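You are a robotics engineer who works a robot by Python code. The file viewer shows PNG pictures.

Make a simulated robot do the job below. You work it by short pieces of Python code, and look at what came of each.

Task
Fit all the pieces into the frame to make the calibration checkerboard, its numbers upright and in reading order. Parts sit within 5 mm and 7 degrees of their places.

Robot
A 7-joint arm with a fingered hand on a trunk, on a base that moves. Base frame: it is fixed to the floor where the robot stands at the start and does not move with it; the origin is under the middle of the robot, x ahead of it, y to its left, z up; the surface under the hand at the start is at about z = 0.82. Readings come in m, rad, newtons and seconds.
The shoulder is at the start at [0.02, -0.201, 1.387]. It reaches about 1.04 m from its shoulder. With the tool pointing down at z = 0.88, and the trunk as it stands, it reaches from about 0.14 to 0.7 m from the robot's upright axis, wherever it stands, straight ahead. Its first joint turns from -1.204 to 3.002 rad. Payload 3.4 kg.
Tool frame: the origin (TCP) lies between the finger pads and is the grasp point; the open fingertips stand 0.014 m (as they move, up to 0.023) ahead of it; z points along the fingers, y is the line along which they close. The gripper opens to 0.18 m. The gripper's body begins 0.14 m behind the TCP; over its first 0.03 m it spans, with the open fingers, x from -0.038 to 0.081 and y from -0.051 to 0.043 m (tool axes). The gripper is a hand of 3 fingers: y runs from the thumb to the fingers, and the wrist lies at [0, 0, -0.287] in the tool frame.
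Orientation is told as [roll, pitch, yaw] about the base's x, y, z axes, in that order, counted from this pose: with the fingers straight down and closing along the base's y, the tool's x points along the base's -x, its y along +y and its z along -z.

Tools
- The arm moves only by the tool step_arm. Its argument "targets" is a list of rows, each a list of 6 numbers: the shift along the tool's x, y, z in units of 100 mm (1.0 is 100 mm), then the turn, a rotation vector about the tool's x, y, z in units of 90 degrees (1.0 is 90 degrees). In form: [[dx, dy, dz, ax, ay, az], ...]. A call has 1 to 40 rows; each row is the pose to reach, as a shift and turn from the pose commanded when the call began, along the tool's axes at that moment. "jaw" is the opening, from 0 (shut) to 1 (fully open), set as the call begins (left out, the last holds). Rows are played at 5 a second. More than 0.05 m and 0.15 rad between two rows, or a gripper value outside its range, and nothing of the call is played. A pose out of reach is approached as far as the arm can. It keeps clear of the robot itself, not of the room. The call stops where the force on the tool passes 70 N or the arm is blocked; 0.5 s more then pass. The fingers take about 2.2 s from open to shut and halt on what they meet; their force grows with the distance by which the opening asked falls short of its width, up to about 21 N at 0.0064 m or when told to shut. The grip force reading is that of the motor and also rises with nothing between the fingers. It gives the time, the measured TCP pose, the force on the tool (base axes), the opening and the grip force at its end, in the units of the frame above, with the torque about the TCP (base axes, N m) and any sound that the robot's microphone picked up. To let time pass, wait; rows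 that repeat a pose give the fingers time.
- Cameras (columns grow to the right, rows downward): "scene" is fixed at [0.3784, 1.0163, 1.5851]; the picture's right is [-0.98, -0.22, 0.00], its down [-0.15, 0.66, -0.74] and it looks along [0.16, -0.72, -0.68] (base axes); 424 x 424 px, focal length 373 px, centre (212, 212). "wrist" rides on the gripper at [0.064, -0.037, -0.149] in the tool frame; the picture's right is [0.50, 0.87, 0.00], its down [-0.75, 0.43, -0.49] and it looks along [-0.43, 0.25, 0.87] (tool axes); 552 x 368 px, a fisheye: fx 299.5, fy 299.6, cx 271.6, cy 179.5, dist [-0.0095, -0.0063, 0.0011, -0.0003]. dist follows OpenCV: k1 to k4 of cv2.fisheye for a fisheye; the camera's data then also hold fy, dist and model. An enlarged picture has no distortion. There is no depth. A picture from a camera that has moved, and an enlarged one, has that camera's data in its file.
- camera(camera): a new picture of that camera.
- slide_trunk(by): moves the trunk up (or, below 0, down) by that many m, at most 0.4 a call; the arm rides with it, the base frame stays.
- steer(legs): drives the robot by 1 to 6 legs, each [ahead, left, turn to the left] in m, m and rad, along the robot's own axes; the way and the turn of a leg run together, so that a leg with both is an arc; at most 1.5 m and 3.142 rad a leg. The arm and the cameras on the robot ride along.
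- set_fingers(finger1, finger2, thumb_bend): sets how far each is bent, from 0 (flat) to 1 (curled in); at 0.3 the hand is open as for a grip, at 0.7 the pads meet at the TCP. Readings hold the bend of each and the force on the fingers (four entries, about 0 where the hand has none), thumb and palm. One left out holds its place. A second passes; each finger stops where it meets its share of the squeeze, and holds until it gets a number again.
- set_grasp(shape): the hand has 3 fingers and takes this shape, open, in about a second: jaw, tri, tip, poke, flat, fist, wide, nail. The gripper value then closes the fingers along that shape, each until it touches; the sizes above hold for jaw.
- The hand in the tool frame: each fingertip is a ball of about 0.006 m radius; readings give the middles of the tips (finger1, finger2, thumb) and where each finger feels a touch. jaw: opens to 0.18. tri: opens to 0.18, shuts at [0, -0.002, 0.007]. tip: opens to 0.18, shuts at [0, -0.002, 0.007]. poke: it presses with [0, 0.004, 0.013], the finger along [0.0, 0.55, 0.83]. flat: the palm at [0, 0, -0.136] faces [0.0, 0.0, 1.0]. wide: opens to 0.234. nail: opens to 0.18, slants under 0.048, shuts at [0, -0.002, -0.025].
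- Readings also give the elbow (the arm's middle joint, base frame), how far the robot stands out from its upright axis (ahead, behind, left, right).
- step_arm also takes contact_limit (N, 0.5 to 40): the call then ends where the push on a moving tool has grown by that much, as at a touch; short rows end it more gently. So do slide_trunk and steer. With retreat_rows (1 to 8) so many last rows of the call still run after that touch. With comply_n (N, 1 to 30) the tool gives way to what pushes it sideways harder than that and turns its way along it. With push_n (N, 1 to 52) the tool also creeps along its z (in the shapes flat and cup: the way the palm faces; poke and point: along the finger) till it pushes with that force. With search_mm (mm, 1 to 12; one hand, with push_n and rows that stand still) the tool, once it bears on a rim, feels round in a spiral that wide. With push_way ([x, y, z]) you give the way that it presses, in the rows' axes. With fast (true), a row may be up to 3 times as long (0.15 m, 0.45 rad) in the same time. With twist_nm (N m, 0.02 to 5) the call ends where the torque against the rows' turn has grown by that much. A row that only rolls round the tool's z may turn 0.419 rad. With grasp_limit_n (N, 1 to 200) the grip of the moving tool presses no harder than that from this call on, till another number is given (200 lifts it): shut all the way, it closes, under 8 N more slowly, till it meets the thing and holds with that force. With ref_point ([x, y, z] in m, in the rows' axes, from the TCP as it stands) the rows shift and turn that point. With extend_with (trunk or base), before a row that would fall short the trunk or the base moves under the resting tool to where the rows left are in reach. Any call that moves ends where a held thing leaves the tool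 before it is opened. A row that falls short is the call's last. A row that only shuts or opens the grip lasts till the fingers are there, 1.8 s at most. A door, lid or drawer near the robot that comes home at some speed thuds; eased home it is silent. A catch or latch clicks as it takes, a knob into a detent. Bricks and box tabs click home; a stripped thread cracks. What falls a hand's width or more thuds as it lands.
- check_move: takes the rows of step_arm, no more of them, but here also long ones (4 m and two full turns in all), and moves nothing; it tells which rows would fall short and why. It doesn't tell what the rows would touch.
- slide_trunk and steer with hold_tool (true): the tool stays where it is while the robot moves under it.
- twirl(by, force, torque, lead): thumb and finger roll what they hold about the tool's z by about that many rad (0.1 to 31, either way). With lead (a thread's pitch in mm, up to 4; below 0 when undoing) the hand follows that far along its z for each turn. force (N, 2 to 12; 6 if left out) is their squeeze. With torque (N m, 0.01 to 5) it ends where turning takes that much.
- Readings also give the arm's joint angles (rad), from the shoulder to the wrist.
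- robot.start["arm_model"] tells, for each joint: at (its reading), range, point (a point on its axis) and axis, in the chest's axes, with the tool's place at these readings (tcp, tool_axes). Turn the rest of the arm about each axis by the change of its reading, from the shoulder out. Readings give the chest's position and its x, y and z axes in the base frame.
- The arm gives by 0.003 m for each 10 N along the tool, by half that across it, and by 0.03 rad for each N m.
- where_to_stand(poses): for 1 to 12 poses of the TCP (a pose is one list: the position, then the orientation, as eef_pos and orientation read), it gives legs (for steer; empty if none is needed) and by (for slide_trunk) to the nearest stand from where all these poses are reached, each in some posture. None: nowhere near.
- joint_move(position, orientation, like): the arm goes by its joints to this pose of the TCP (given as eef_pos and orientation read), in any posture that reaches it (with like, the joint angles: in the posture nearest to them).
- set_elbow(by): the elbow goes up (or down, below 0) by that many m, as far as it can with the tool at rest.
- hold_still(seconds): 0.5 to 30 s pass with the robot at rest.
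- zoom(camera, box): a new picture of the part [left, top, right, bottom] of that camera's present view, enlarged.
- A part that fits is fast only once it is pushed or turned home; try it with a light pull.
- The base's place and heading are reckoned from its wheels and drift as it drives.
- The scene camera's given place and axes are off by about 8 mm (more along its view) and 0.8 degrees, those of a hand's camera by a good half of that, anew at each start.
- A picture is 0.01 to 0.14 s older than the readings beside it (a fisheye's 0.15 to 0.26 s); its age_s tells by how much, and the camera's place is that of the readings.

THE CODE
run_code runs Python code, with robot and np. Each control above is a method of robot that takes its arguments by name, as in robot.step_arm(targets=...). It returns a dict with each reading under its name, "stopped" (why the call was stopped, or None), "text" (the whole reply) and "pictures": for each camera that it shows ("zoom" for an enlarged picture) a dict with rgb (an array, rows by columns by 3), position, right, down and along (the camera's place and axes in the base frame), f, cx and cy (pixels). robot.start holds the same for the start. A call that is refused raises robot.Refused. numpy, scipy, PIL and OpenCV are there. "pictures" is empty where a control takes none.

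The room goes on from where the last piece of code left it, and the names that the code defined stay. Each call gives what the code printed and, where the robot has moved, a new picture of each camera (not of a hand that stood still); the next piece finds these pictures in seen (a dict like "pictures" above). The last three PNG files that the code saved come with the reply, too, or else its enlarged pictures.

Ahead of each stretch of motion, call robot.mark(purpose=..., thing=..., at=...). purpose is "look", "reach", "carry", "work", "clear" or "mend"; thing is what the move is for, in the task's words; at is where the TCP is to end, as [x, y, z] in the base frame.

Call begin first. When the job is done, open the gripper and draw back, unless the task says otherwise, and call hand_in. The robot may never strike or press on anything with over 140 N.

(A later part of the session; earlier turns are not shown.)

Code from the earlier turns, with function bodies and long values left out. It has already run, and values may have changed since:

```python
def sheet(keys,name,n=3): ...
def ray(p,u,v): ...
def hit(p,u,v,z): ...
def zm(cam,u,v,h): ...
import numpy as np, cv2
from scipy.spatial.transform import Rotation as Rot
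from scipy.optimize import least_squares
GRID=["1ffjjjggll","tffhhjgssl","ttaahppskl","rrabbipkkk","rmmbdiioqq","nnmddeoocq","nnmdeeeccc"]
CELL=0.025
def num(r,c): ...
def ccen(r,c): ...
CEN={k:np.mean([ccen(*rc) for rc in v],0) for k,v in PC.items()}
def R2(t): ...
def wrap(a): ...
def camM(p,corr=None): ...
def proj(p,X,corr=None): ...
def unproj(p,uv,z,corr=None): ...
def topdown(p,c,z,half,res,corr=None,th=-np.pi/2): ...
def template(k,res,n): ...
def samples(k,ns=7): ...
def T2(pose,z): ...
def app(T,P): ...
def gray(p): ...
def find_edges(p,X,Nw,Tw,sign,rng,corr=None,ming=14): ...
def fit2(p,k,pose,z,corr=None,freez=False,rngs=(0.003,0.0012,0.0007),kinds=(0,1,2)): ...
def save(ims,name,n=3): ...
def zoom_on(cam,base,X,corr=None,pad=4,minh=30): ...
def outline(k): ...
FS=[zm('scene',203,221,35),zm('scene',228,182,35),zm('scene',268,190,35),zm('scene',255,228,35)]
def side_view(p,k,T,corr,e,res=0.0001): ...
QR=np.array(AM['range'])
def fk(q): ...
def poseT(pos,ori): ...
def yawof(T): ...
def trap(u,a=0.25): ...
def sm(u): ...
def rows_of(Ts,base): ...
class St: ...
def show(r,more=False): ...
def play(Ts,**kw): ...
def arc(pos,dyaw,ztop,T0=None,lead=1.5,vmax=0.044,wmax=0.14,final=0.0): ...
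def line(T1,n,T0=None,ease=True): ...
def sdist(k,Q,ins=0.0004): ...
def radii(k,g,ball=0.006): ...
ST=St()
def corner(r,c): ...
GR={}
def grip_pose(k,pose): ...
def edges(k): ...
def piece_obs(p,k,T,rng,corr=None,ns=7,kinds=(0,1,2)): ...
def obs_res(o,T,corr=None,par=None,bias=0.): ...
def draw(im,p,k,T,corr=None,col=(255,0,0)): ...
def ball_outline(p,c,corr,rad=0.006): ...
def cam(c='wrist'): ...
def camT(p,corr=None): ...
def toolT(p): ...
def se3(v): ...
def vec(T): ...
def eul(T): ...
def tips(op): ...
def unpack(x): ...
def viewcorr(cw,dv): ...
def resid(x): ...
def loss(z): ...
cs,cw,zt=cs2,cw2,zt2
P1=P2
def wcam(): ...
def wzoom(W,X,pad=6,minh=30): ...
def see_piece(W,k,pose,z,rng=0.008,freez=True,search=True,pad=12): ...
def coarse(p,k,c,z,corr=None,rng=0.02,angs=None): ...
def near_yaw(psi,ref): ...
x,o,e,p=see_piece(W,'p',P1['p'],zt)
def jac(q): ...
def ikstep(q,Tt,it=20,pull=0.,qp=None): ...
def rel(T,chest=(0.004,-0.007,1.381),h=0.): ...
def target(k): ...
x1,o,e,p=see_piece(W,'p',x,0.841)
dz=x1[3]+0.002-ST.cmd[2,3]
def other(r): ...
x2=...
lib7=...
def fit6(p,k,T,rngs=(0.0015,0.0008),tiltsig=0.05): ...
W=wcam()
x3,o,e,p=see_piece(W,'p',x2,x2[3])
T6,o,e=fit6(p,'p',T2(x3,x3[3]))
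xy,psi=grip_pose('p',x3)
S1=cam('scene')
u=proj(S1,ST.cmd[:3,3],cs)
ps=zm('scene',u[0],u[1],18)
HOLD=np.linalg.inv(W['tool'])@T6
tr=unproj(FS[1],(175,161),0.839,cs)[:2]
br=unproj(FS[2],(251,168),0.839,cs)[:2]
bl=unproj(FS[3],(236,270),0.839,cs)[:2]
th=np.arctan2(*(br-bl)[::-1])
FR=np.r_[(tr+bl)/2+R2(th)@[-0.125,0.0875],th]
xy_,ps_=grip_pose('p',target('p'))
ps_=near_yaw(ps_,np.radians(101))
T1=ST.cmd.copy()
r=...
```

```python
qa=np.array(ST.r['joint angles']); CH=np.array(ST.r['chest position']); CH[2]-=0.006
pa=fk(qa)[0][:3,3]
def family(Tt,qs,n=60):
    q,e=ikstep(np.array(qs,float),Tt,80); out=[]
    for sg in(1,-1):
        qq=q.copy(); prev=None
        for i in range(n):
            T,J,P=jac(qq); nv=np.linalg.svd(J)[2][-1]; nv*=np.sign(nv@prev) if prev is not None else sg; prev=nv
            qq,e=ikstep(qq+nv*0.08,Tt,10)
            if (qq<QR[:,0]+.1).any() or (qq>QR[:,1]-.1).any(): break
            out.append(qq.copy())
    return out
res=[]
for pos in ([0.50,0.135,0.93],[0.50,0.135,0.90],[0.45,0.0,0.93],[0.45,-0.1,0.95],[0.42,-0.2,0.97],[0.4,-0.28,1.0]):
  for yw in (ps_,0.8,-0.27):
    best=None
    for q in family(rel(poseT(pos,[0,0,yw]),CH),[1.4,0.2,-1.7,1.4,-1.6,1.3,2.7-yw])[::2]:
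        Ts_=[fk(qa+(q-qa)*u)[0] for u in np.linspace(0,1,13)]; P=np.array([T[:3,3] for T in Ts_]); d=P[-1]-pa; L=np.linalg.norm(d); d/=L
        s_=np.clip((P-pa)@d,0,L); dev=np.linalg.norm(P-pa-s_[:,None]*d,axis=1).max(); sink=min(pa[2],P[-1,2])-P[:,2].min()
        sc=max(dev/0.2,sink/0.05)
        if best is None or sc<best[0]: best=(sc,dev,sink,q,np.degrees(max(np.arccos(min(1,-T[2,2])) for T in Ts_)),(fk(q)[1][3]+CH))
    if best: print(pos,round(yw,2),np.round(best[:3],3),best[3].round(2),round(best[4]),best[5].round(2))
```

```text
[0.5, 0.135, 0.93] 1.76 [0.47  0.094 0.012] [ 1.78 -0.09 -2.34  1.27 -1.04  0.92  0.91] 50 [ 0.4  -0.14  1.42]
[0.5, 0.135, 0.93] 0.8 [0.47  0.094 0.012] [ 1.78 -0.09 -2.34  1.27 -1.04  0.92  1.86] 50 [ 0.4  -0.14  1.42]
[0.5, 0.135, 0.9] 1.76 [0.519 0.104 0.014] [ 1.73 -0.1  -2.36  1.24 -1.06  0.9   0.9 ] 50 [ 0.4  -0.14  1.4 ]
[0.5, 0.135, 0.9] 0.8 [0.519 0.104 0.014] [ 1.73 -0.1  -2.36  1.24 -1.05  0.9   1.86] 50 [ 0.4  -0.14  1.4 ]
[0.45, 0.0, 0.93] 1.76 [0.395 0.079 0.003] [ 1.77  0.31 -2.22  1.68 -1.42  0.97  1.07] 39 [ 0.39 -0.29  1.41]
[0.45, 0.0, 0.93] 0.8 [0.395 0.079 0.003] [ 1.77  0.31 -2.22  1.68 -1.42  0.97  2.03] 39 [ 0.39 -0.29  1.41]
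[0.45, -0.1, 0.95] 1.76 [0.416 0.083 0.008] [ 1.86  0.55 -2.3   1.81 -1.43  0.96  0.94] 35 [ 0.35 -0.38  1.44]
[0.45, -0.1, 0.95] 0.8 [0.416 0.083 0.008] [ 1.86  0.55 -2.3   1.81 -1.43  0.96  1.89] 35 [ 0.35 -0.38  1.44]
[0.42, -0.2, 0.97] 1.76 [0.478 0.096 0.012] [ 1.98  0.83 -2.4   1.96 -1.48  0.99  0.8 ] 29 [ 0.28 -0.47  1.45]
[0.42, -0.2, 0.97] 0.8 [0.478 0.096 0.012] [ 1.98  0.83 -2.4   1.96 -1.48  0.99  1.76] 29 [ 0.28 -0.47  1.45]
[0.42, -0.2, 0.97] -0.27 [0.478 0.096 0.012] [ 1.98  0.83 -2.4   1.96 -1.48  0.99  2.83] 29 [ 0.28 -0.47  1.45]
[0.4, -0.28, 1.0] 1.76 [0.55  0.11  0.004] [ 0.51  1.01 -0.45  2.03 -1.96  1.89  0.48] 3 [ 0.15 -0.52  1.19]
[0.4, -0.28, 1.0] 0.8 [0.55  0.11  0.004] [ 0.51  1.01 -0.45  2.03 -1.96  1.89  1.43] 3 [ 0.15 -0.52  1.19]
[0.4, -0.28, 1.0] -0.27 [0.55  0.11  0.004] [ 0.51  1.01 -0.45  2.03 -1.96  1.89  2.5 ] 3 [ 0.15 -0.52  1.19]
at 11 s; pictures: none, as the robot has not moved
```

```python
# grips for the four-square pieces
def eq_grip(k,g0,fixphi=True):
    f=lambda y:(lambda r:r-r.mean())(radii(k,np.r_[y,g0[2]]))
    best=min(((np.abs(f(g0[:2]+np.array([dx,dy]))).max()+0.02*np.hypot(dx,dy),dx,dy) for dx in np.arange(-.003,.0031,.0005) for dy in np.arange(-.003,.0031,.0005)))
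    return np.r_[g0[:2]+best[1:],g0[2]]
def mk(k,xy,phi): return np.r_[np.array(xy)-CEN[k],np.radians(phi)]
GR['c']=mk('c',ccen(6,8)+[0,0.006],-90); GR['e']=mk('e',ccen(6,5)+[0,0.006],-90); GR['k']=mk('k',ccen(3,8)+[0,0.006],-90)
GR['j']=mk('j',ccen(0,4)+[0.003,0.006],-90); GR['l']=mk('l',ccen(1,9)+[0.006,0.003],180); GR['m']=mk('m',ccen(5,2)+[0.006,0.003],180)
GR['d']=eq_grip('d',np.array([0.0105,0.0034,np.arctan2(.308,.951)]))
GR['f']=np.array([0,0.002,-np.pi/2]); GR['n']=np.array([0,0.002,-np.pi/2])
for k in 'cekjlmdfn':
    r_=radii(k,GR[k]); print(k,r_.round(4),[((GR[k][:2]+r_[j]*np.array([np.cos(GR[k][2]+j*2.094),np.sin(GR[k][2]+j*2.094)])+CEN[k])*1e3).round(1).tolist() for j in range(3)])
def station(u,v,h):
    sh=np.array([0.275+0.995*u-0.102*v,0.306+0.102*u+0.995*v]); return sh-R2(h)@[0.02,-0.194]
def simulate(axy,h,zc,order,qs,verbose=False):
    ch=(axy[0],axy[1],zc); T=poseT([*xy_,0.9],[0,0,ps_]); q,e=ikstep(np.array(qs),rel(T,ch,h),60); worst=[]; 
    for k in order:
        xa,pa_=grip_pose(k,P1[k]); xb,pb_=grip_pose(k,target(k)); d=wrap(pb_-pa_); y=yawof(T)
        best=None
        for n_ in range(-3,4):
            dy=near_yaw(pa_,y)-y+n_*2*np.pi/3; qq=q.copy(); Tp=T; mg=[]
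            for (xx,dd) in((xa,dy),(xb,d)):
                Ts=arc([*xx,0.845],dd,0.89,Tp)
                for T_ in Ts[::2]+Ts[-1:]: qq,e=ikstep(qq,rel(T_,ch,h),6); mg.append(np.minimum(qq-QR[:,0],QR[:,1]-qq))
                Tp=Ts[-1]
            mg=np.min(mg,0)
            if mg[6]>0.15 and (best is None or abs(dy)<best[0]): best=(abs(dy),qq,Tp,mg)
            if best is not None and n_>=0 and best[0]<1.1: break
        _,q,T,mg=best; worst.append(mg)
        if verbose: print(k,q.round(2),mg.round(2),(fk(q)[1][3,2]+zc).round(2))
    return np.min(worst,0),q
import time;t0=time.time()
for (u,v,h) in [(-0.14,-0.3,0.35),(-0.15,-0.3,0.1)]:
    axy=station(u,v,h); print(u,v,h,axy.round(3)); print(simulate(axy,h,1.33,'stfrnmjhglqoi',[1.2,0.4,-1.7,1.8,-1.6,1.3,1.0],True),time.time()-t0)
```

```text
c [0.0241 0.0242 0.0242] [[212.5, -180.6], [233.5, -144.4], [191.6, -144.4]]
e [0.0241 0.0242 0.0242] [[137.5, -180.6], [158.5, -144.4], [116.6, -144.4]]
k [0.0241 0.0242 0.0242] [[212.5, -105.6], [233.5, -69.4], [191.6, -69.4]]
j [0.0241 0.0242 0.0242] [[115.5, -30.6], [136.5, 5.6], [94.6, 5.6]]
l [0.0241 0.0242 0.0242] [[219.4, -34.5], [255.6, -55.5], [255.6, -13.6]]
m [0.0241 0.0242 0.0242] [[44.4, -134.5], [80.6, -155.5], [80.6, -113.6]]
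d [0.0242 0.0264 0.0444] [[130.5, -129.6], [87.9, -119.4], [98.2, -180.5]]
f [0.0326 0.0353 0.0353] [[50.0, -55.6], [80.6, -5.4], [19.4, -5.3]]
n [0.0326 0.0353 0.0353] [[25.0, -180.6], [55.6, -130.4], [-5.6, -130.3]]
-0.14 -0.3 0.35 [0.081 0.169]
s [ 1.29  1.02 -1.76  1.92 -1.87  1.22  1.66] [1.6  0.72 0.56 0.45 0.99 0.69 1.35] 1.26
t [ 1.3   0.56 -1.73  1.67 -1.83  1.3   2.38] [1.55 0.96 0.76 0.54 1.01 0.66 0.62] 1.24
f [ 1.46  0.61 -1.94  1.65 -1.7   1.14 -1.64] [1.45 0.37 0.63 0.79 1.04 0.64 0.62] 1.28
r [ 1.41  0.52 -1.89  1.74 -1.79  1.2   1.97] [1.38 0.7  0.45 0.44 1.07 0.76 1.03] 1.27
n [ 1.47  0.47 -1.99  1.88 -1.82  1.16  0.86] [1.35 0.87 0.34 0.17 0.83 0.75 1.03] 1.28
m [ 1.44  0.61 -1.97  1.95 -1.86  1.18  2.37] [1.25 0.88 0.36 0.43 1.   0.79 0.63] 1.28
j [ 1.52  0.76 -2.03  1.72 -1.69  1.08  2.47] [1.38 0.87 0.53 0.51 1.02 0.74 0.53] 1.3
h [ 1.52  0.74 -2.05  1.8  -1.73  1.08  1.27] [1.38 0.71 0.52 0.68 1.13 0.78 0.53] 1.3
g [ 1.53  0.89 -2.07  1.81 -1.73  1.07  1.66] [1.38 0.53 0.5  0.66 1.13 0.78 1.34] 1.31
l [ 1.57  1.1  -2.13  1.94 -1.79  1.05 -0.24] [1.32 1.3  0.43 0.53 1.07 0.87 1.34] 1.32
q [ 1.58  1.07 -2.2   2.16 -1.94  1.06 -0.74] [1.24 0.36 0.36 0.25 0.92 0.77 0.96] 1.32
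o [ 1.56  0.89 -2.17  2.15 -1.94  1.07  1.  ] [1.09 0.56 0.16 0.2  0.91 0.73 0.52] 1.31
i [ 1.56  0.77 -2.14  2.03 -1.85  1.06  2.54] [1.29 1.14 0.4  0.34 0.94 0.89 0.46] 1.31
(array([1.08689365, 0.36154903, 0.15982561, 0.16802482, 0.83488672,
       0.64472885, 0.46382375]), array([ 1.56439944,  0.77266007, -2.14137558,  2.02645827, -1.84978641,
        1.05798394,  2.53814625])) 8.809860467910767
-0.15 -0.3 0.1 [0.117 0.183]
s [ 1.32  0.78 -1.79  1.89 -1.88  1.25  1.62] [1.55 0.97 0.66 0.48 0.99 0.66 1.38] 1.25
t [ 1.31  0.32 -1.76  1.64 -1.84  1.32  2.34] [1.51 0.72 0.74 0.57 1.   0.64 0.65] 1.23
f [ 1.47  0.37 -1.96  1.62 -1.69  1.15 -1.67] [1.44 0.13 0.6  0.82 1.03 0.63 0.66] 1.28
r [ 1.38  0.29 -1.87  1.72 -1.81  1.25  1.93] [1.33 0.69 0.45 0.47 1.05 0.72 1.07] 1.25
n [ 1.44  0.24 -1.97  1.86 -1.83  1.19  0.82] [1.3  0.65 0.33 0.19 0.86 0.71 1.07] 1.27
m [ 1.4   0.39 -1.93  1.93 -1.88  1.23  2.32] [1.28 0.65 0.4  0.46 0.98 0.74 0.68] 1.26
j [ 1.48  0.53 -1.97  1.69 -1.71  1.13  2.43] [1.42 0.58 0.59 0.41 1.   0.71 0.57] 1.29
h [ 1.49  0.51 -2.    1.78 -1.75  1.13  1.23] [1.42 0.46 0.57 0.7  1.11 0.74 0.57] 1.29
g [ 1.49  0.65 -2.    1.79 -1.75  1.11  1.62] [1.42 0.29 0.56 0.69 1.12 0.74 1.38] 1.29
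l [ 1.53  0.86 -2.07  1.92 -1.79  1.08 -0.28] [1.37 1.06 0.49 0.56 1.07 0.84 1.38] 1.31
q [ 1.53  0.84 -2.13  2.13 -1.93  1.09 -0.79] [1.23 0.63 0.35 0.28 0.93 0.78 0.97] 1.31
o [ 1.44  0.71 -2.02  2.13 -1.96  1.18  0.91] [1.11 0.85 0.17 0.22 0.91 0.78 0.53] 1.28
i [ 1.42  0.6  -1.96  2.01 -1.9   1.2   2.45] [1.42 0.92 0.55 0.37 0.92 0.76 0.55] 1.27
(array([1.10880063, 0.13380686, 0.1744305 , 0.19485098, 0.85638539,
       0.63190457, 0.53199333]), array([ 1.41752961,  0.60201866, -1.9558066 ,  2.0050806 , -1.89998606,
        1.20102281,  2.4496657 ])) 17.388943195343018
at 11 s; pictures: none, as the robot has not moved
```

```python
def leg_to(xy,h):
    x0,y0,h0=ST.r['robot x, y, heading']; d=R2(-h0)@(np.array(xy)-[x0,y0]); th=h-h0
    d=R2(-th/2)@d/(np.sinc(th/2/np.pi)); return [float(d[0]),float(d[1]),float(th)]
lg=leg_to([0.081,0.169],0.35); print(lg)
robot.mark(purpose='carry',thing='piece 14',at=[0.535,0.03,1.05])
r=other(robot.steer(legs=[lg])); show(r,True)
ST.cmd=ST.meas.copy()
```

```text
[0.11192457176278296, 0.158718252907228, 0.354]
t 13.1 stop None pos [0.5372, 0.0272, 1.0507] [-0.001, -0.002, 0.069] F [-0.4, -0.3, -0.3] open 0.0303 ff [4.8, 5.6, 0.0, 4.1] q [-0.56, 2.31, 0.15, 2.12, -1.22, 0.85, 2.53]
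time_s: 13.1
eef_pos: [0.5372, 0.0272, 1.0507]
orientation: [-0.001, -0.002, 0.069]
ft_force: [-0.4, -0.3, -0.3]
moment: [0.02, 0.01, 0.0]
opening: 0.0303
grip_force: 6.1
shape: jaw
bend: [0.64, 0.64, 0.63]
finger forces: [4.8, 5.6, 0.0, 0.0, 4.1, 0.1]
fingertips: [[0.0164, 0.0104, 0.0063], [-0.0174, 0.0107, 0.0072], [0.0001, -0.0202, 0.0069]]
touch: [[0.0126, 0.0094, 0.0061], [-0.0147, 0.0093, 0.0071], [-0.0001, -0.0157, 0.0068]]
joint angles: [-0.557, 2.309, 0.15, 2.119, -1.22, 0.846, 2.527]
elbow: [0.4209, -0.2188, 1.5676]
trunk travel left (down, up): [-0.469, 0.073]
robot x, y, heading: [0.0871, 0.1743, 0.334]
stands out: [0.481, 0.288, 0.262, 0.576]
chest position: [0.0896, 0.1677, 1.3635]
chest axes: [[0.9428, 0.3332, -0.0049], [-0.3332, 0.9428, 0.0045], [0.0061, -0.0026, 1.0]]
at 13 s; pictures: scene, wrist
```

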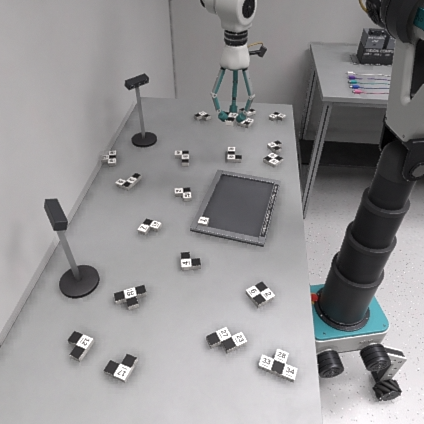

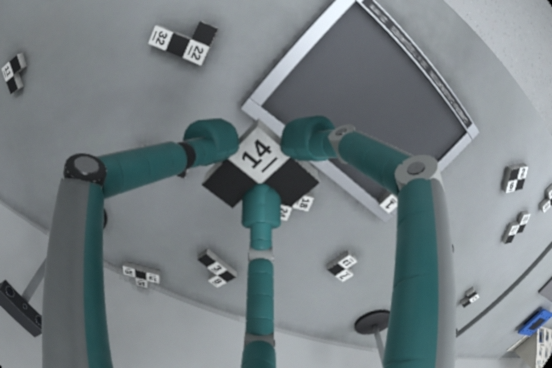

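```python
W=wcam(); print(W['rep'][:3,3],eul(W['rep'])); W2=W
M={}
for k in 'mhjtkfd':
    out=see_piece(W,k,P1[k],zt,rng=0.02)
    if out is None: continue
    x,o,e,p=out; xf,o,e2=fit2(p,k,x,zt,cw,rngs=(0.004,0.002,0.001)); M[k]=(x,o,e,p); print(k,((x[:2]-P1[k][:2])*1e3).round(1),np.degrees(x[2]-P1[k][2]).round(2),x[3].round(4),len(o['P']),round(e,2))
FZ=[wzoom(W,app(T2(FR,0.84),np.array(c)+np.array([[-.04,-.04],[.04,-.04],[.04,.04],[-.04,.04]])),pad=0) for c in ([0.0,-0.0],[0.24,-0.01],[0.24,-0.165],[0.01,-0.165])]
tiles=[]
for p in FZ:
    im=p['rgb'].copy(); cv2.polylines(im,[np.round(proj(p,app(T2(FR,0.8385),[[0,0],[.25,0],[.25,-.175],[0,-.175]]),cw)).astype(np.int32)],True,(255,0,0),1); tiles.append(im)
save(tiles,'s1.png',2)
qa=np.array(ST.r['joint angles']); CH=np.array(ST.r['chest position']); CH[2]-=0.006; HD=np.arctan2(ST.r['chest axes'][0][1],ST.r['chest axes'][0][0]); pa=fk(qa)[0][:3,3]
for zz in (0.93,):
    for q in sorted(family(rel(poseT([*xy_,zz],[0,0,ps_]),CH,HD),[1.3,0.8,-1.8,2.0,-1.9,1.25,1.3])[::3],key=lambda q:q[0]):
        Ts_=[fk(qa+(q-qa)*u)[0] for u in np.linspace(0,1,13)]; P=np.array([T[:3,3] for T in Ts_]); d=P[-1]-pa; L=np.linalg.norm(d); d/=L
        s_=np.clip((P-pa)@d,0,L); dev=np.linalg.norm(P-pa-s_[:,None]*d,axis=1).max(); sink=min(pa[2],P[-1,2])-P[:,2].min()
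        print(zz,round(dev,3),round(sink,3),q.round(2),round(np.degrees(max(np.arccos(min(1,-T[2,2])) for T in Ts_))),fk(q)[1][3].round(2))
```

```text
[0.53625886 0.02580757 1.05123271] [-0.00153099 -0.00138912  0.07045437]
m [-0.2 -6.2] -0.54 0.84 84 0.4
h [ 3.3 -9.4] -0.6 0.8407 70 0.42
j [ 3.3 -9.4] -0.74 0.839 91 0.27
t [-2.8 -8.4] -0.53 0.8405 70 0.27
k [ -0.1 -11.3] -0.47 0.8411 91 0.34
f [ 6.1 -3.6] -0.61 0.8382 84 0.35
d [ 7.6 -6.1] -0.38 0.839 91 0.34
0.93 0.127 0.008 [ 0.56  0.81 -0.71  2.07 -2.13  1.85  1.04] 5 [ 0.19 -0.46 -0.22]
0.93 0.125 0.006 [ 0.68  0.87 -0.87  2.06 -2.06  1.76  1.09] 6 [ 0.2  -0.47 -0.19]
0.93 0.123 0.005 [ 0.8   0.92 -1.03  2.05 -2.    1.67  1.14] 7 [ 0.21 -0.48 -0.16]
0.93 0.121 0.005 [ 0.94  0.95 -1.2   2.05 -1.95  1.59  1.18] 8 [ 0.22 -0.49 -0.13]
0.93 0.119 0.004 [ 1.07  0.97 -1.37  2.05 -1.91  1.51  1.21] 10 [ 0.24 -0.49 -0.11]
0.93 0.116 0.004 [ 1.21  0.97 -1.54  2.04 -1.87  1.43  1.24] 12 [ 0.25 -0.49 -0.08]
0.93 0.114 0.003 [ 1.35  0.96 -1.71  2.04 -1.82  1.35  1.27] 15 [ 0.26 -0.49 -0.05]
0.93 0.11 0.003 [ 1.49  0.94 -1.88  2.04 -1.78  1.26  1.29] 17 [ 0.27 -0.49 -0.03]
0.93 0.105 0.003 [ 1.63  0.9  -2.04  2.04 -1.74  1.17  1.31] 21 [ 0.28 -0.48  0.  ]
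0.93 0.1 0.003 [ 1.75  0.85 -2.2   2.03 -1.69  1.07  1.33] 24 [ 0.29 -0.47  0.03]
0.93 0.094 0.004 [ 1.87  0.78 -2.36  2.03 -1.63  0.96  1.34] 28 [ 0.3  -0.45  0.07]
at 13 s; pictures: s1.png
```

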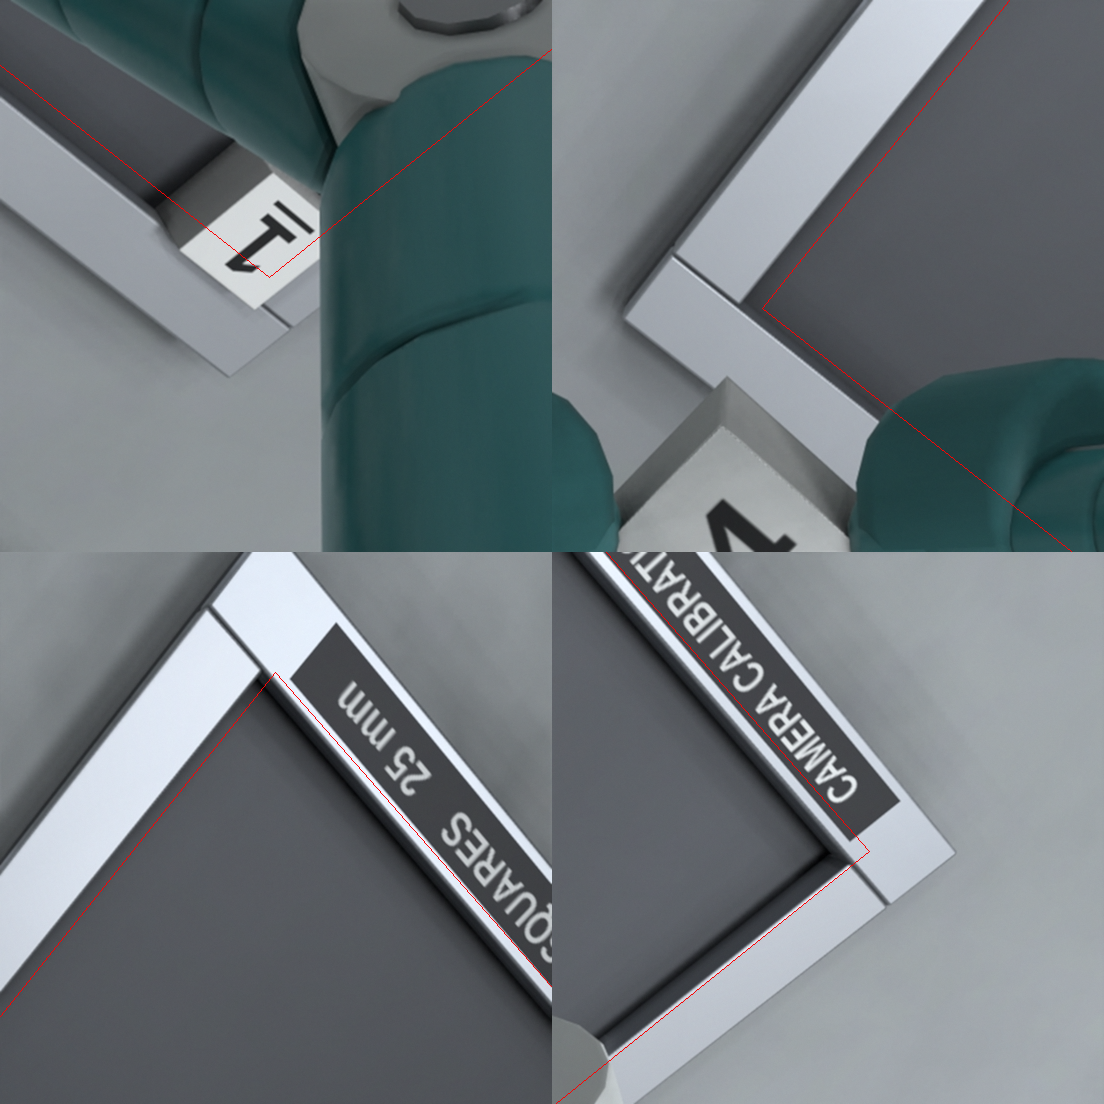

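```python
lib8=r'''
def rigid(A,B,dth=None):
    """2D rigid fit of poses A onto B (positions and angles)"""
    A=np.array(A);B=np.array(B); f=lambda y:np.r_[((A[:,:2]-A[:,:2].mean(0))@R2(y[2]).T+A[:,:2].mean(0)+y[:2]-B[:,:2]).ravel(),wrap(A[:,2]+y[2]-B[:,2])*0.08]
    s=least_squares(f,np.zeros(3),loss='soft_l1',f_scale=0.001); y=s.x; c=A[:,:2].mean(0)
    return np.r_[c+y[:2]-R2(y[2])@c,y[2]],s.fun
def comp(G,p): return np.r_[G[:2]+R2(G[2])@p[:2],wrap(G[2]+p[2])]
def inv2(G): return np.r_[-R2(-G[2])@G[:2],-G[2]]
def shift_map(G):
    global FR,SW
    for k in P1: P1[k]=comp(G,P1[k])
    FR=comp(G,FR); SW=comp(SW,inv2(G))
# frame: top face edges of the rim. FP = [gap x, gap y, rim width]
FP=np.array([0.001,0.001,0.017])
def frame_samples(step=0.005):
    P=[];N=[];K=[];SD=[]
    for sd,(a,b,n) in enumerate((((0,0),(.25,0),(0,1)),((.25,0),(.25,-.175),(1,0)),((0,-.175),(.25,-.175),(0,-1)),((0,0),(0,-.175),(-1,0)))):
        a=np.array(a,float);b=np.array(b,float);L=np.linalg.norm(b-a)
        for s in np.arange(0.004,L-0.003,step):
            for kind in(0,1): P.append(a+(b-a)*s/L);N.append(n);K.append(kind);SD.append(sd)
    return np.array(P),np.array(N,float),np.array(K),np.array(SD)
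FSM=frame_samples()
def frame_pts(P,N,K,fp): return P+N*(np.where(N[:,0]!=0,fp[0],fp[1])+K*fp[2])[:,None]
def frame_obs(p,T,rng,corr,fp=None,kinds=(0,1),keep=None):
    P,N,K,SD=FSM; fp=FP if fp is None else fp; X=app(T,frame_pts(P,N,K,fp)); uv=proj(p,X,corr); H,W=p['rgb'].shape[:2]
    m=np.isin(K,kinds)&(uv[:,0]>5)&(uv[:,1]>5)&(uv[:,0]<W-5)&(uv[:,1]<H-5)
    if keep is not None: m&=keep(X)
    P,N,K,SD,X=P[m],N[m],K[m],SD[m],X[m]
    if len(P)==0: return dict(p=p,P=P,N=N,K=K,SD=SD,uv=np.zeros((0,2)),n=np.zeros((0,2)),sc=np.zeros(0))
    uv,n,sc,st=find_edges(p,X,N@T[:3,:2].T,np.stack([-N[:,1],N[:,0]],1)@T[:3,:2].T,np.where(K==0,1,-1),rng,corr,ming=18)
    ok=~np.isnan(uv[:,0]); return dict(p=p,P=P[ok],N=N[ok],K=K[ok],SD=SD[ok],uv=uv[ok],n=n[ok],sc=sc[ok])
def frame_res(o,T,corr,fp=None):
    if len(o['P'])==0: return np.zeros(0)
    return np.sum((proj(o['p'],app(T,frame_pts(o['P'],o['N'],o['K'],FP if fp is None else fp)),corr)-o['uv'])*o['n'],1)
'''
open('lib8.py','w').write(lib8); exec(lib8)
SW=np.zeros(3)
G,res=rigid([P1[k] for k in M],[M[k][0][:3] for k in M]); print(G,(res*1e3).round(1))
shift_map(G)
xy_,ps_=grip_pose('p',target('p')); ps_=near_yaw(ps_,np.radians(101))
robot.mark(purpose='carry',thing='piece 14',at=[*xy_,0.85])
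try:
    r=other(robot.joint_move(position=[*map(float,xy_),0.92],orientation=[0,0,float(ps_)],like=[1.07,0.97,-1.37,2.05,-1.91,1.51,1.21])); show(r,True)
    ST.cmd=poseT([*xy_,0.92],[0,0,ps_]); print(xy_,ps_)
except robot.Refused as ex: print('refused',ex)
```

```text
[ 0.00065672 -0.00052264 -0.01103644] [-0.1 -0.3  0.8  1.  -1.1 -0.5 -0.3  0.   1.   0.2 -0.1 -1.1 -0.2  0.8
 -0.1 -0.   0.1 -0.1 -0.2 -0.  -0.3]
t 17.4 stop None pos [0.503, 0.1301, 0.9189] [0.002, 0.003, 1.742] F [0.2, 0.2, 0.2] open 0.0296 ff [4.6, 5.8, 0.0, 4.2] q [1.03, 0.96, -1.35, 2.04, -1.94, 1.51, 1.22]
time_s: 17.4
eef_pos: [0.503, 0.1301, 0.9189]
orientation: [0.002, 0.003, 1.742]
ft_force: [0.2, 0.2, 0.2]
moment: [-0.01, -0.01, 0.04]
opening: 0.0296
grip_force: 5.9
shape: jaw
bend: [0.64, 0.64, 0.63]
finger forces: [4.6, 5.8, 0.0, 0.0, 4.2, 0.0]
fingertips: [[0.0168, 0.0097, 0.0073], [-0.0174, 0.0107, 0.0072], [0.0001, -0.0202, 0.0069]]
touch: [[0.0132, 0.0089, 0.0063], [-0.0145, 0.0085, 0.0071], [-0.0012, -0.0156, 0.007]]
joint angles: [1.035, 0.963, -1.346, 2.037, -1.943, 1.511, 1.22]
elbow: [0.4711, -0.2171, 1.2429]
trunk travel left (down, up): [-0.469, 0.073]
robot x, y, heading: [0.0833, 0.1713, 0.338]
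stands out: [0.488, 0.288, 0.261, 0.58]
chest position: [0.0901, 0.1683, 1.3644]
chest axes: [[0.9428, 0.3332, -0.0052], [-0.3332, 0.9429, 0.0047], [0.0064, -0.0027, 1.0]]
[0.50321827 0.13041627] 1.7459366646250827
at 17 s; pictures: scene, wrist
```

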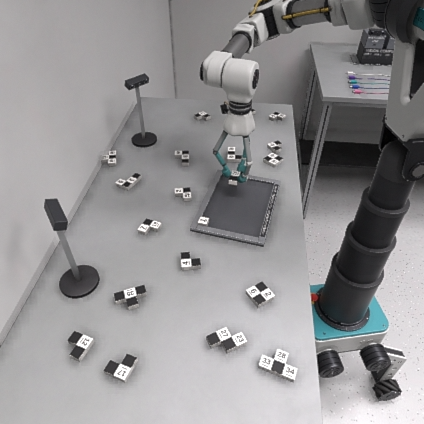

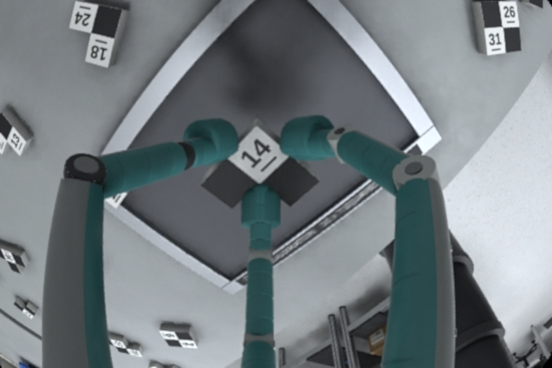

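```python
W=wcam(); W3=W; print(W['rep'][:3,3],eul(W['rep']))
def held(W,k,H):
    T=W['tool']@H; p=wzoom(W,app(T,outline(k)),pad=8); T6,o,e=fit6(p,k,T,rngs=(0.003,0.0015,0.0008)); return T6,o,e,p
T6,o,e,p=held(W,'p',HOLD); H2=np.linalg.inv(W['tool'])@T6; print('slip',vec(np.linalg.inv(HOLD)@H2).round(4),e,len(o['P']),eul(T6@np.diag([-1,1,-1,1])).round(4))
def frame_zooms(W,z=0.8395,half=0.035):
    out=[]
    for c in [(0.02,0),(0.09,0),(0.16,0),(0.23,0),(0.25,-0.05),(0.25,-0.12),(0.23,-0.175),(0.16,-0.175),(0.09,-0.175),(0.02,-0.175),(0,-0.12),(0,-0.05)]:
        X=app(T2(FR,z),np.array(c)+half*np.array([[-1,0],[1,0],[0,1],[0,-1]])); R,t=camM(W,cw)
        u=proj(W,X.mean(0),cw)
        if 15<u[0]<537 and 15<u[1]<353: out.append(wzoom(W,X,pad=0))
    return [p for p in out if p is not None]
FZ3=frame_zooms(W); print([round(p['f']) for p in FZ3])
M3={}
for k in 'inhgfd':
    out=see_piece(W,k,P1[k],zt,rng=0.008)
    if out is None: continue
    x,o_,e,p_=out; M3[k]=out; print(k,((x[:2]-P1[k][:2])*1e3).round(1),np.degrees(x[2]-P1[k][2]).round(2),x[3].round(4),len(o_['P']),round(e,2))
views=[(FS,cs,comp(SW,FR)),(FZ,cw,FR),(FZ3,cw,FR)]
for nm,(ps,cr,fr) in zip(('scene','W2','W3'),views):
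    y=np.r_[fr,0.8395,0,0,FP]
    for rng in (0.005,0.002,0.001):
        Tf=lambda y:T2(y[:3],y[3])@se3([0,0,0,y[4],y[5],0])
        O=[frame_obs(p_,Tf(y),rng,cr,y[6:9]) for p_ in ps]
        s=least_squares(lambda y:np.r_[np.concatenate([frame_res(o_,Tf(y),cr,y[6:9]) for o_ in O]),(y[3]-0.8395)*1e5,y[4:6]*300],y,loss='soft_l1',f_scale=0.5,x_scale=[1e-3]*9); y=s.x
    print(nm,y.round(5),np.degrees(y[2]).round(2),len(s.fun),np.median(np.abs(s.fun)).round(2))
    for sd in range(4):
        for kd in (0,1):
            rr=np.concatenate([(frame_res(o_,Tf(y),cr,y[6:9])/o_['sc'])[(o_['SD']==sd)&(o_['K']==kd)] for o_ in O if len(o_['P'])]); 
            if len(rr): print('  ',sd,kd,len(rr),(np.median(rr)*1e3).round(2),end='')
    print()
tiles=[draw(p['rgb'].copy(),p,'p',T6,cw)]
for p_,o_ in zip(FZ3,O):
    im=p_['rgb'].copy()
    for u in o_['uv']: cv2.circle(im,tuple(np.round(u).astype(int).tolist()),2,(255,0,0),-1)
    tiles.append(im)
save([cv2.resize(t,None,fx=.6,fy=.6,interpolation=cv2.INTER_AREA) for t in tiles],'s1.png',4)
```

```text
[0.50268116 0.12930462 0.91904334] [3.35248219e-03 1.27392549e-03 1.74163683e+00]
slip [-0.0001  0.0002  0.0006 -0.0074  0.0141  0.0074] 0.13917322647585917 65 [-0.0051  0.0173 -1.6232]
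[1946, 2059, 1904, 1828, 1970, 2059, 2059, 2059, 2059, 2059, 2059]
i [ 3.9 -1.9] 0.03 0.8405 70 0.31
n [ 3.7 -1.8] 0.01 0.8407 84 0.37
h [ 3.1 -2.6] 0.14 0.8413 55 0.46
g [8. 8.] -3.0 0.8404 0 9.0
f [ 3.8 -2. ] 0.15 0.8404 84 0.22
d [ 4.5 -7.1] 0.08 0.8424 73 0.28
scene [ 5.78890e-01  2.92100e-01 -1.64649e+00  8.39500e-01 -2.18000e-03
 -3.59000e-03 -8.00000e-05  6.50000e-04  1.77300e-02] -94.34 407 0.13
   0 0 73 -0.09   0 1 40 0.18   1 0 53 0.0   2 0 76 0.07   2 1 76 -0.07   3 0 43 0.02   3 1 43 -0.02
W2 [ 5.82660e-01  2.86960e-01 -1.65784e+00  8.39500e-01  9.40000e-03
 -6.60000e-04  1.28000e-03  1.22000e-03  1.69600e-02] -94.99 187 0.21
   0 0 18 0.14   0 1 12 -0.12   1 0 30 -0.02   1 1 24 0.0   2 0 40 -0.03   2 1 32 0.05   3 0 14 0.16   3 1 14 -0.22
W3 [ 5.86010e-01  2.84720e-01 -1.65609e+00  8.39500e-01  4.60000e-04
  6.60000e-04  1.55000e-03  1.47000e-03  1.72700e-02] -94.89 274 0.43
   0 0 34 -0.0   0 1 22 -0.17   1 0 35 -0.3   1 1 22 0.02   2 0 41 0.05   2 1 36 -0.04   3 0 42 0.03   3 1 39 -0.04
at 17 s; pictures: s1.png
```

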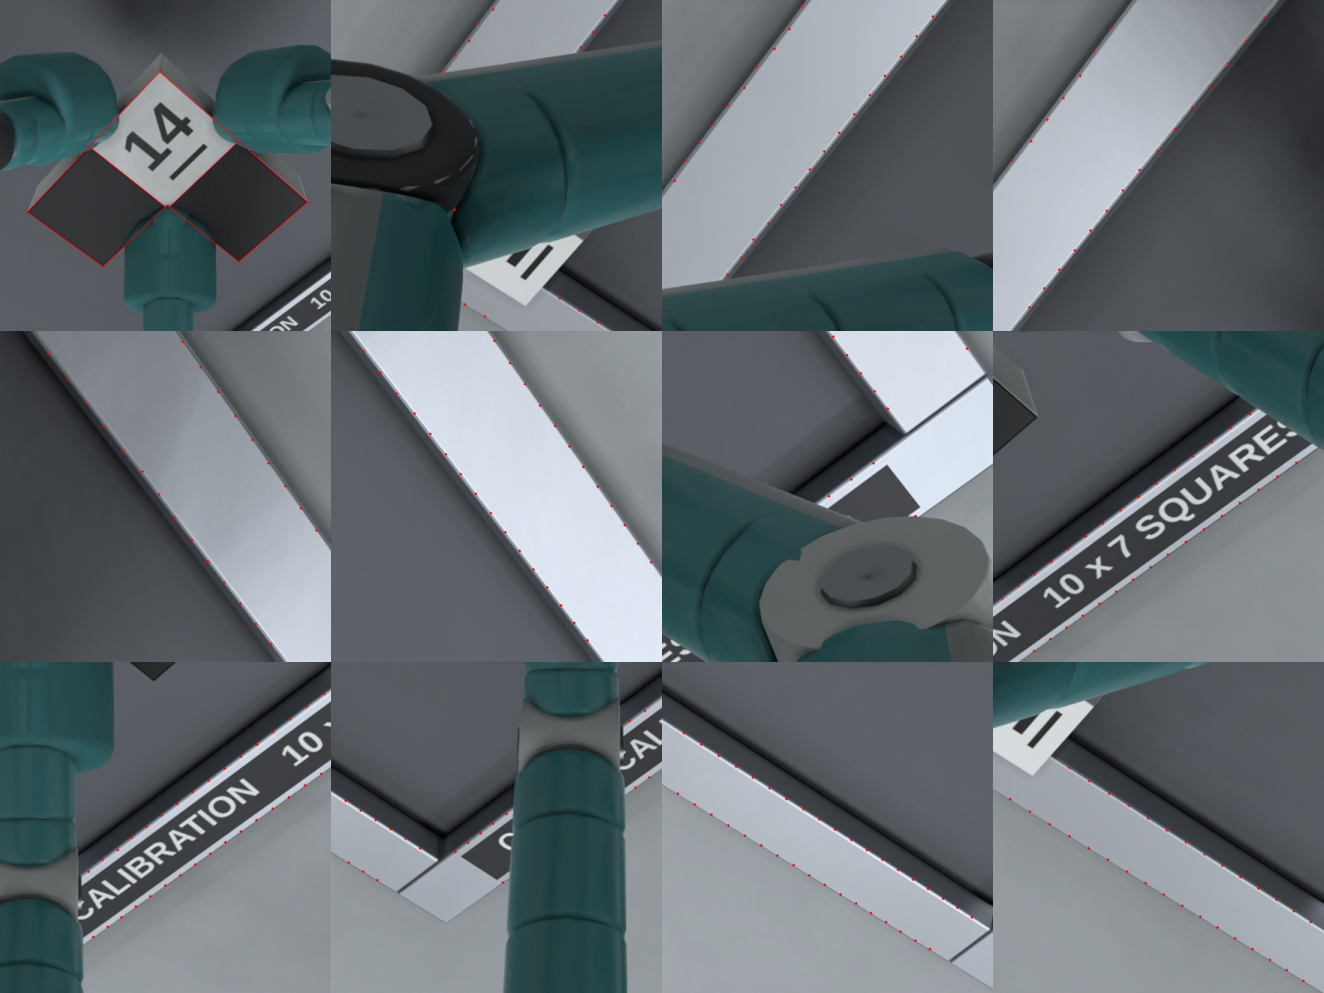

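```python
lib9=r'''
def cell_owner(r,c): return GRID[r][c] if 0<=r<7 and 0<=c<10 else None
def hidden(X,camp,blocks):
    """points X whose line of sight passes through one of the pieces in blocks [(k,T)]"""
    h=np.zeros(len(X),bool)
    for k,T in blocks:
        Ti=np.linalg.inv(T); A=app(Ti,X); c=app(Ti,camp)
        for zz in(0,-0.004,-0.008,-0.012,-0.016):
            s=(zz-A[:,2])/(c[2]-A[:,2]); Q=A+(c-A)*s[:,None]; h|=(s>0.004)&(sdist(k,Q[:,:2])<0.002)
    return h
def sub(o,m): return {a:(v[m] if isinstance(v,np.ndarray) else v) for a,v in o.items()}
def placed_obs(p,k,T,rng,blocks,corr):
    o=piece_obs(p,k,T,rng,corr,ns=9)
    if len(o['P'])==0: return o
    Q=o['P']+o['N']*0.005+CEN[k]; nb=[cell_owner(int(np.floor(-q[1]/CELL)),int(np.floor(q[0]/CELL))) for q in Q]
    free=np.array([(n is None) or (n not in PL) for n in nb])
    return sub(o,((o['K']==0)|free)&~hidden(app(T,o['P']),p['position'],blocks))
def board_zooms(W,TB,near=None,rad=0.13):
    zs=[]
    for k in PL:
        if near is not None and np.linalg.norm(PL[k][:2]-near)>rad: continue
        X=app(TB@T2(PL[k],0),outline(k)); u=proj(W,X.mean(0),cw)
        if 10<u[0]<542 and 10<u[1]<358:
            p=wzoom(W,X,pad=5)
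            if p is not None: zs.append((k,p))
    for c in [(0.035,0),(0.125,0),(0.215,0),(0.25,-0.045),(0.25,-0.13),(0.215,-0.175),(0.125,-0.175),(0.035,-0.175),(0,-0.13),(0,-0.045)]:
        X=app(TB,np.c_[np.array(c)+0.042*np.array([[-1,0],[1,0],[0,1],[0,-1]]),np.full(4,-HR)]); u=proj(W,X.mean(0),cw)
        if 10<u[0]<542 and 10<u[1]<358:
            p=wzoom(W,X,pad=0)
            if p is not None: zs.append((None,p))
    return zs
def board(W,hold=None,TB0=None,skip=(),rngs=(0.004,0.0015,0.0007),near=None,zs=None,rimonly=False):
    """pose of the board (origin: top left corner, in the plane of the pieces' tops) and of each placed piece on it"""
    TB0=T2(FR,ZB) if TB0 is None else TB0
    zs=board_zooms(W,TB0,near) if zs is None else zs
    v=np.zeros(6); C=se3([.125,-.0875,0,0,0,0]); Ci=np.linalg.inv(C); TBf=lambda y:TB0@C@se3(y)@Ci; D=se3([0,0,-HR,0,0,0]); hb=[hold] if hold else []
    for rng in rngs:
        TB=TBf(v); blocks=hb+[(k,TB@T2(PL[k],0)) for k in PL]
        FO=[frame_obs(p,TB@D,rng,cw,keep=lambda X:~hidden(X,W['position'],blocks)) for k,p in zs if k is None]
        PO_=[] if rimonly else [placed_obs(p,k,TB@T2(PL[k],0),rng,hb,cw) for k,p in zs if k is not None and k not in skip]
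        PO_=[o for o in PO_ if len(o['P'])]
        f=lambda y:np.concatenate([frame_res(o,TBf(y)@D,cw)*0.7 for o in FO]+[obs_res(o,TBf(y)@T2(PL[o['k']],0),cw,bias=0.27)*0.5 for o in PO_]+[y[3:5]*400])
        s=least_squares(f,v,loss='cauchy',f_scale=max(0.5,rng*700),x_scale=[1e-3]*3+[.01]*3); v=s.x
    TB=TBf(v); out={}
    for k,p in zs:
        if k is None: continue
        y=PL[k].copy(); n=0
        for rng in((0.004,0.0015,0.0007) if k in skip else (0.0015,0.0007)):
            o=placed_obs(p,k,TB@T2(y,0),rng,hb,cw); n=len(o['P'])
            if n<8: break
            y0=y.copy(); s2=least_squares(lambda u:np.r_[obs_res(o,TB@T2(u,0),cw,bias=0.27),(u-y0)*[100,100,3]],y,loss='cauchy',f_scale=max(0.5,rng*700),x_scale=[1e-3,1e-3,.03]); y=s2.x
        if n>=8:
            nx=int((np.abs(o['N'][:,0])>.5).sum()); out[k]=(y,min(nx,n-nx),float(np.median(np.abs(s2.fun))*1.48),p,o)
    return TB,out,dict(n=len(s.fun),e=float(np.median(np.abs(s.fun))*1.48),zs=zs,FO=FO,v=v)
def held(W,k,H):
    T=W['tool']@H; p=wzoom(W,app(T,outline(k)),pad=8); T6,o,e=fit6(p,k,T,rngs=(0.003,0.0015,0.0008)); return T6,o,e,p
def flat(T): return np.array([T[0,3],T[1,3],np.arctan2(T[1,0],T[0,0])])
def dev(k,y): return np.r_[(y[:2]-CEN[k])*1e3,np.degrees(y[2])].round(2)
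def onboard(TB,T,k):
    D=np.linalg.inv(TB)@T; return np.r_[(D[:2,3]-CEN[k])*1e3,D[2,3]*1e3,np.degrees(Rot.from_matrix(D[:3,:3]).as_euler('xyz'))].round(2)
'''
open('lib9.py','w').write(lib9); exec(lib9)
FP=np.array([0.0013,0.0013,0.0172]); HR=0.006; ZB=0.846; PL={'1':np.r_[CEN['1'],0]}
FR=y[:3].copy()
TB,out,info=board(W,('p',T6),rimonly=True); print(flat(TB),TB[2,3],info['n'],info['e'],info['v'].round(4),{k:(dev(k,v[0]),v[1],v[2]) for k,v in out.items()})
FR=flat(TB); HOLD=H2; print(onboard(TB,T6,'p'))
Tdes=TB@T2(np.r_[CEN['p'],0],0.020)@np.linalg.inv(HOLD)
Tnew=ST.cmd@np.linalg.inv(W['tool'])@Tdes; print(Tnew[:3,3],eul(Tnew))
robot.mark(purpose='carry',thing='piece 14',at=list(Tnew[:3,3]-[0,0,0.02]))
r=play(line(Tnew,5)); show(r)
W=wcam(); print(W['rep'][:3,3],eul(W['rep']))
T6,o,e,p=held(W,'p',HOLD); H2=np.linalg.inv(W['tool'])@T6; print('slip',vec(np.linalg.inv(HOLD)@H2).round(4),e,len(o['P']))
TB,out,info=board(W,('p',T6),rimonly=True); print(flat(TB),TB[2,3],info['n'],info['e'],info['v'].round(4),{k:(dev(k,v[0]),v[1],v[2]) for k,v in out.items()})
print(onboard(TB,T6,'p'))
```

```text
[ 0.58609234  0.2845561  -1.65596634] 0.8459873393614028 244 0.4610314862175974 [ 0.0002  0.0001 -0.0001  0.0008  0.0005  0.0001] {'1': (array([ 0.  ,  0.36, -0.12]), 0, 0.077491292286447)}
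[ 1.98 -2.66 72.62 -0.34  0.96  1.88]
[0.50606742 0.13220607 0.86749023] [-0.00204856  0.0175955   1.71299774]
t 19.0 stop None pos [0.5048, 0.1307, 0.8677] [0.003, 0.018, 1.717] F [0.0, -0.5, -0.1] open 0.0296 ff [4.7, 5.8, 0.0, 4.1] q [0.96, 0.92, -1.38, 1.96, -2.03, 1.45, 1.23]
[0.50396586 0.1295707  0.86782082] [0.00387618 0.01790379 1.71535904]
slip [-0.0001 -0.      0.     -0.0008 -0.0007 -0.0045] 0.1496020837492516 65
[ 0.58706974  0.28502867 -1.65836608] 0.8442883221340621 204 0.42143626383769334 [-0.0008  0.0006 -0.002   0.0019  0.0006 -0.0024] {}
[ 5.600e-01 -4.600e-01  2.183e+01 -2.700e-01 -2.000e-02  2.600e-01]
at 19 s; pictures: scene, wrist, 172_zoom.png, 173_zoom.png, 174_zoom.png
```

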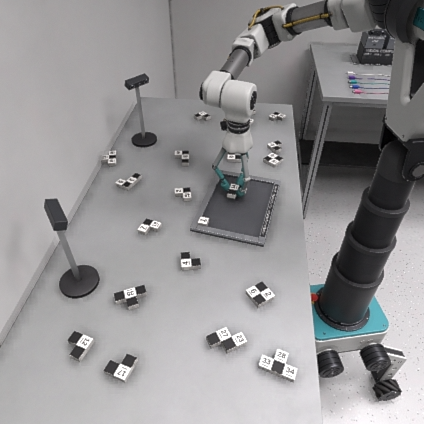

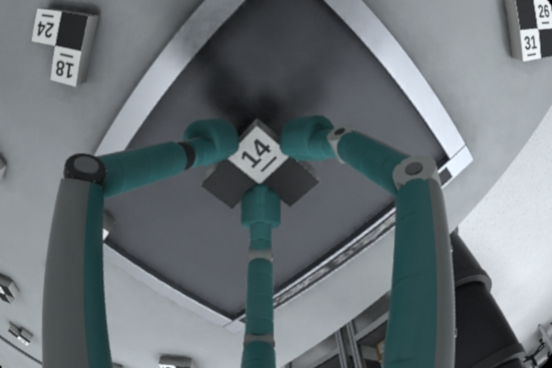

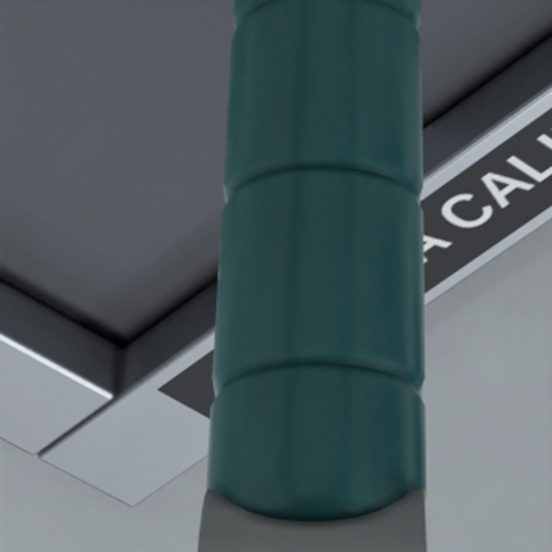

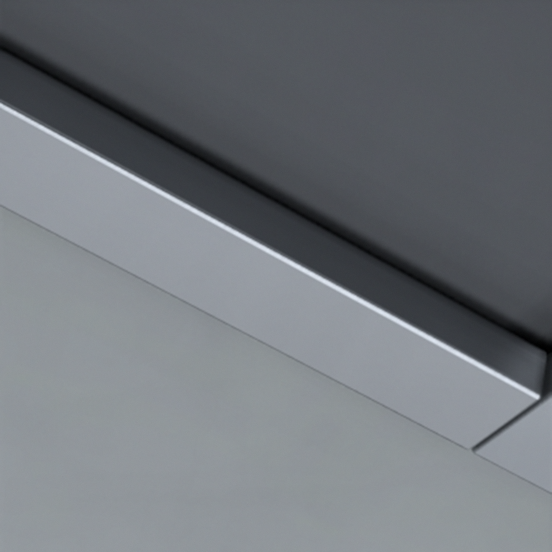

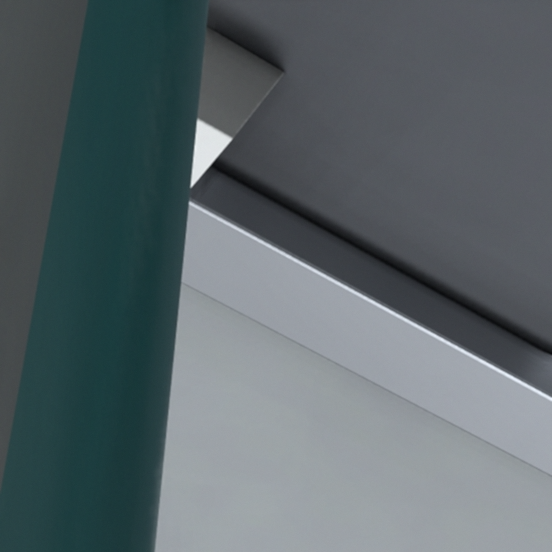

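```python
HOLD=H2
Tdes=TB@T2(np.r_[CEN['p'],0],-0.004)@np.linalg.inv(HOLD)
Tnew=ST.cmd@np.linalg.inv(W['tool'])@Tdes; print(Tnew[:3,3],eul(Tnew))
Ta=Tnew.copy(); Ta[2,3]+=0.014
Ts=line(Ta,2,ease=False)+line(Tnew,4,Ta,ease=False)
robot.mark(purpose='carry',thing='piece 14',at=list(Tnew[:3,3]))
r=play(Ts,contact_limit=1.5); show(r); print(r['text'][-900:])
W=wcam(); print(W['rep'][:3,3],eul(W['rep']))
T6,o,e,p=held(W,'p',HOLD); H2=np.linalg.inv(W['tool'])@T6; print('slip',vec(np.linalg.inv(HOLD)@H2).round(4),e,len(o['P']))
TB,out,info=board(W,('p',T6),rimonly=True); print(flat(TB),TB[2,3],info['n'],info['e'],info['v'].round(4),{k:(dev(k,v[0]),v[1],v[2]) for k,v in out.items()})
print(onboard(TB,T6,'p'))
S1=cam('scene'); u=proj(S1,ST.cmd[:3,3],cs); ps=zm('scene',u[0],u[1],22)
save([draw(p['rgb'].copy(),p,'p',T6,cw),ps['rgb']],'s1.png')
```

```text
[0.50675022 0.13275125 0.84168561] [-0.00671621  0.0182601   1.7084323 ]
t 20.7 stop stopped in row 6: the force on the tool changed by as much as was asked; the commanded pose now lies on the row's line, as far along as the tool got pos [0.5081, 0.1306, 0.8509] [-0.006, 0.016, 1.707] F [0.5, -0.6, -0.1] open 0.0297 ff [5.2, 6.4, 0.0, 4.3] q [0.94, 0.91, -1.39, 1.93, -2.06, 1.42, 1.23]
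6, -0.1]
moment: [-0.02, 0.01, 0.0]
opening: 0.0297
grip_force: 6.2
shape: jaw
bend: [0.64, 0.64, 0.63]
finger forces: [5.2, 6.4, 0.0, 0.0, 4.3, 0.1]
fingertips: [[0.0168, 0.0097, 0.0073], [-0.0174, 0.0107, 0.0072], [0.0001, -0.0202, 0.0069]]
touch: [[0.0133, 0.0094, 0.0074], [-0.0142, 0.0094, 0.0073], [-0.0012, -0.0154, 0.0073]]
joint angles: [0.939, 0.911, -1.388, 1.934, -2.061, 1.421, 1.232]
elbow: [0.4665, -0.2076, 1.2162]
joints allow a turn about the tool's z of: [1.92, -4.363]
trunk travel left (down, up): [-0.469, 0.073]
robot x, y, heading: [0.0832, 0.1713, 0.338]
stands out: [0.492, 0.288, 0.261, 0.567]
chest position: [0.0897, 0.1684, 1.3643]
chest axes: [[0.9429, 0.3332, -0.005], [-0.3331, 0.9429, 0.0045], [0.0062, -0.0026, 1.0]]
stopped in row 6: the force on the tool changed by as much as was asked; the commanded pose now lies on the row's line, as far along as the tool got
[0.50746616 0.1322922  0.850718  ] [-0.00523176  0.01736368  1.70519234]
slip [ 0.      0.      0.0004 -0.0089 -0.0003  0.001 ] 0.1379869261670738 65
[ 0.58694381  0.28258434 -1.65858211] 0.8462552173532213 189 0.4121589950860112 [ 0.0017  0.0007  0.0002  0.0019 -0.0008 -0.0026] {}
[-0.43  1.67  3.44 -0.28  0.19 -0.25]
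at 21 s; pictures: scene, wrist, s1.png
```

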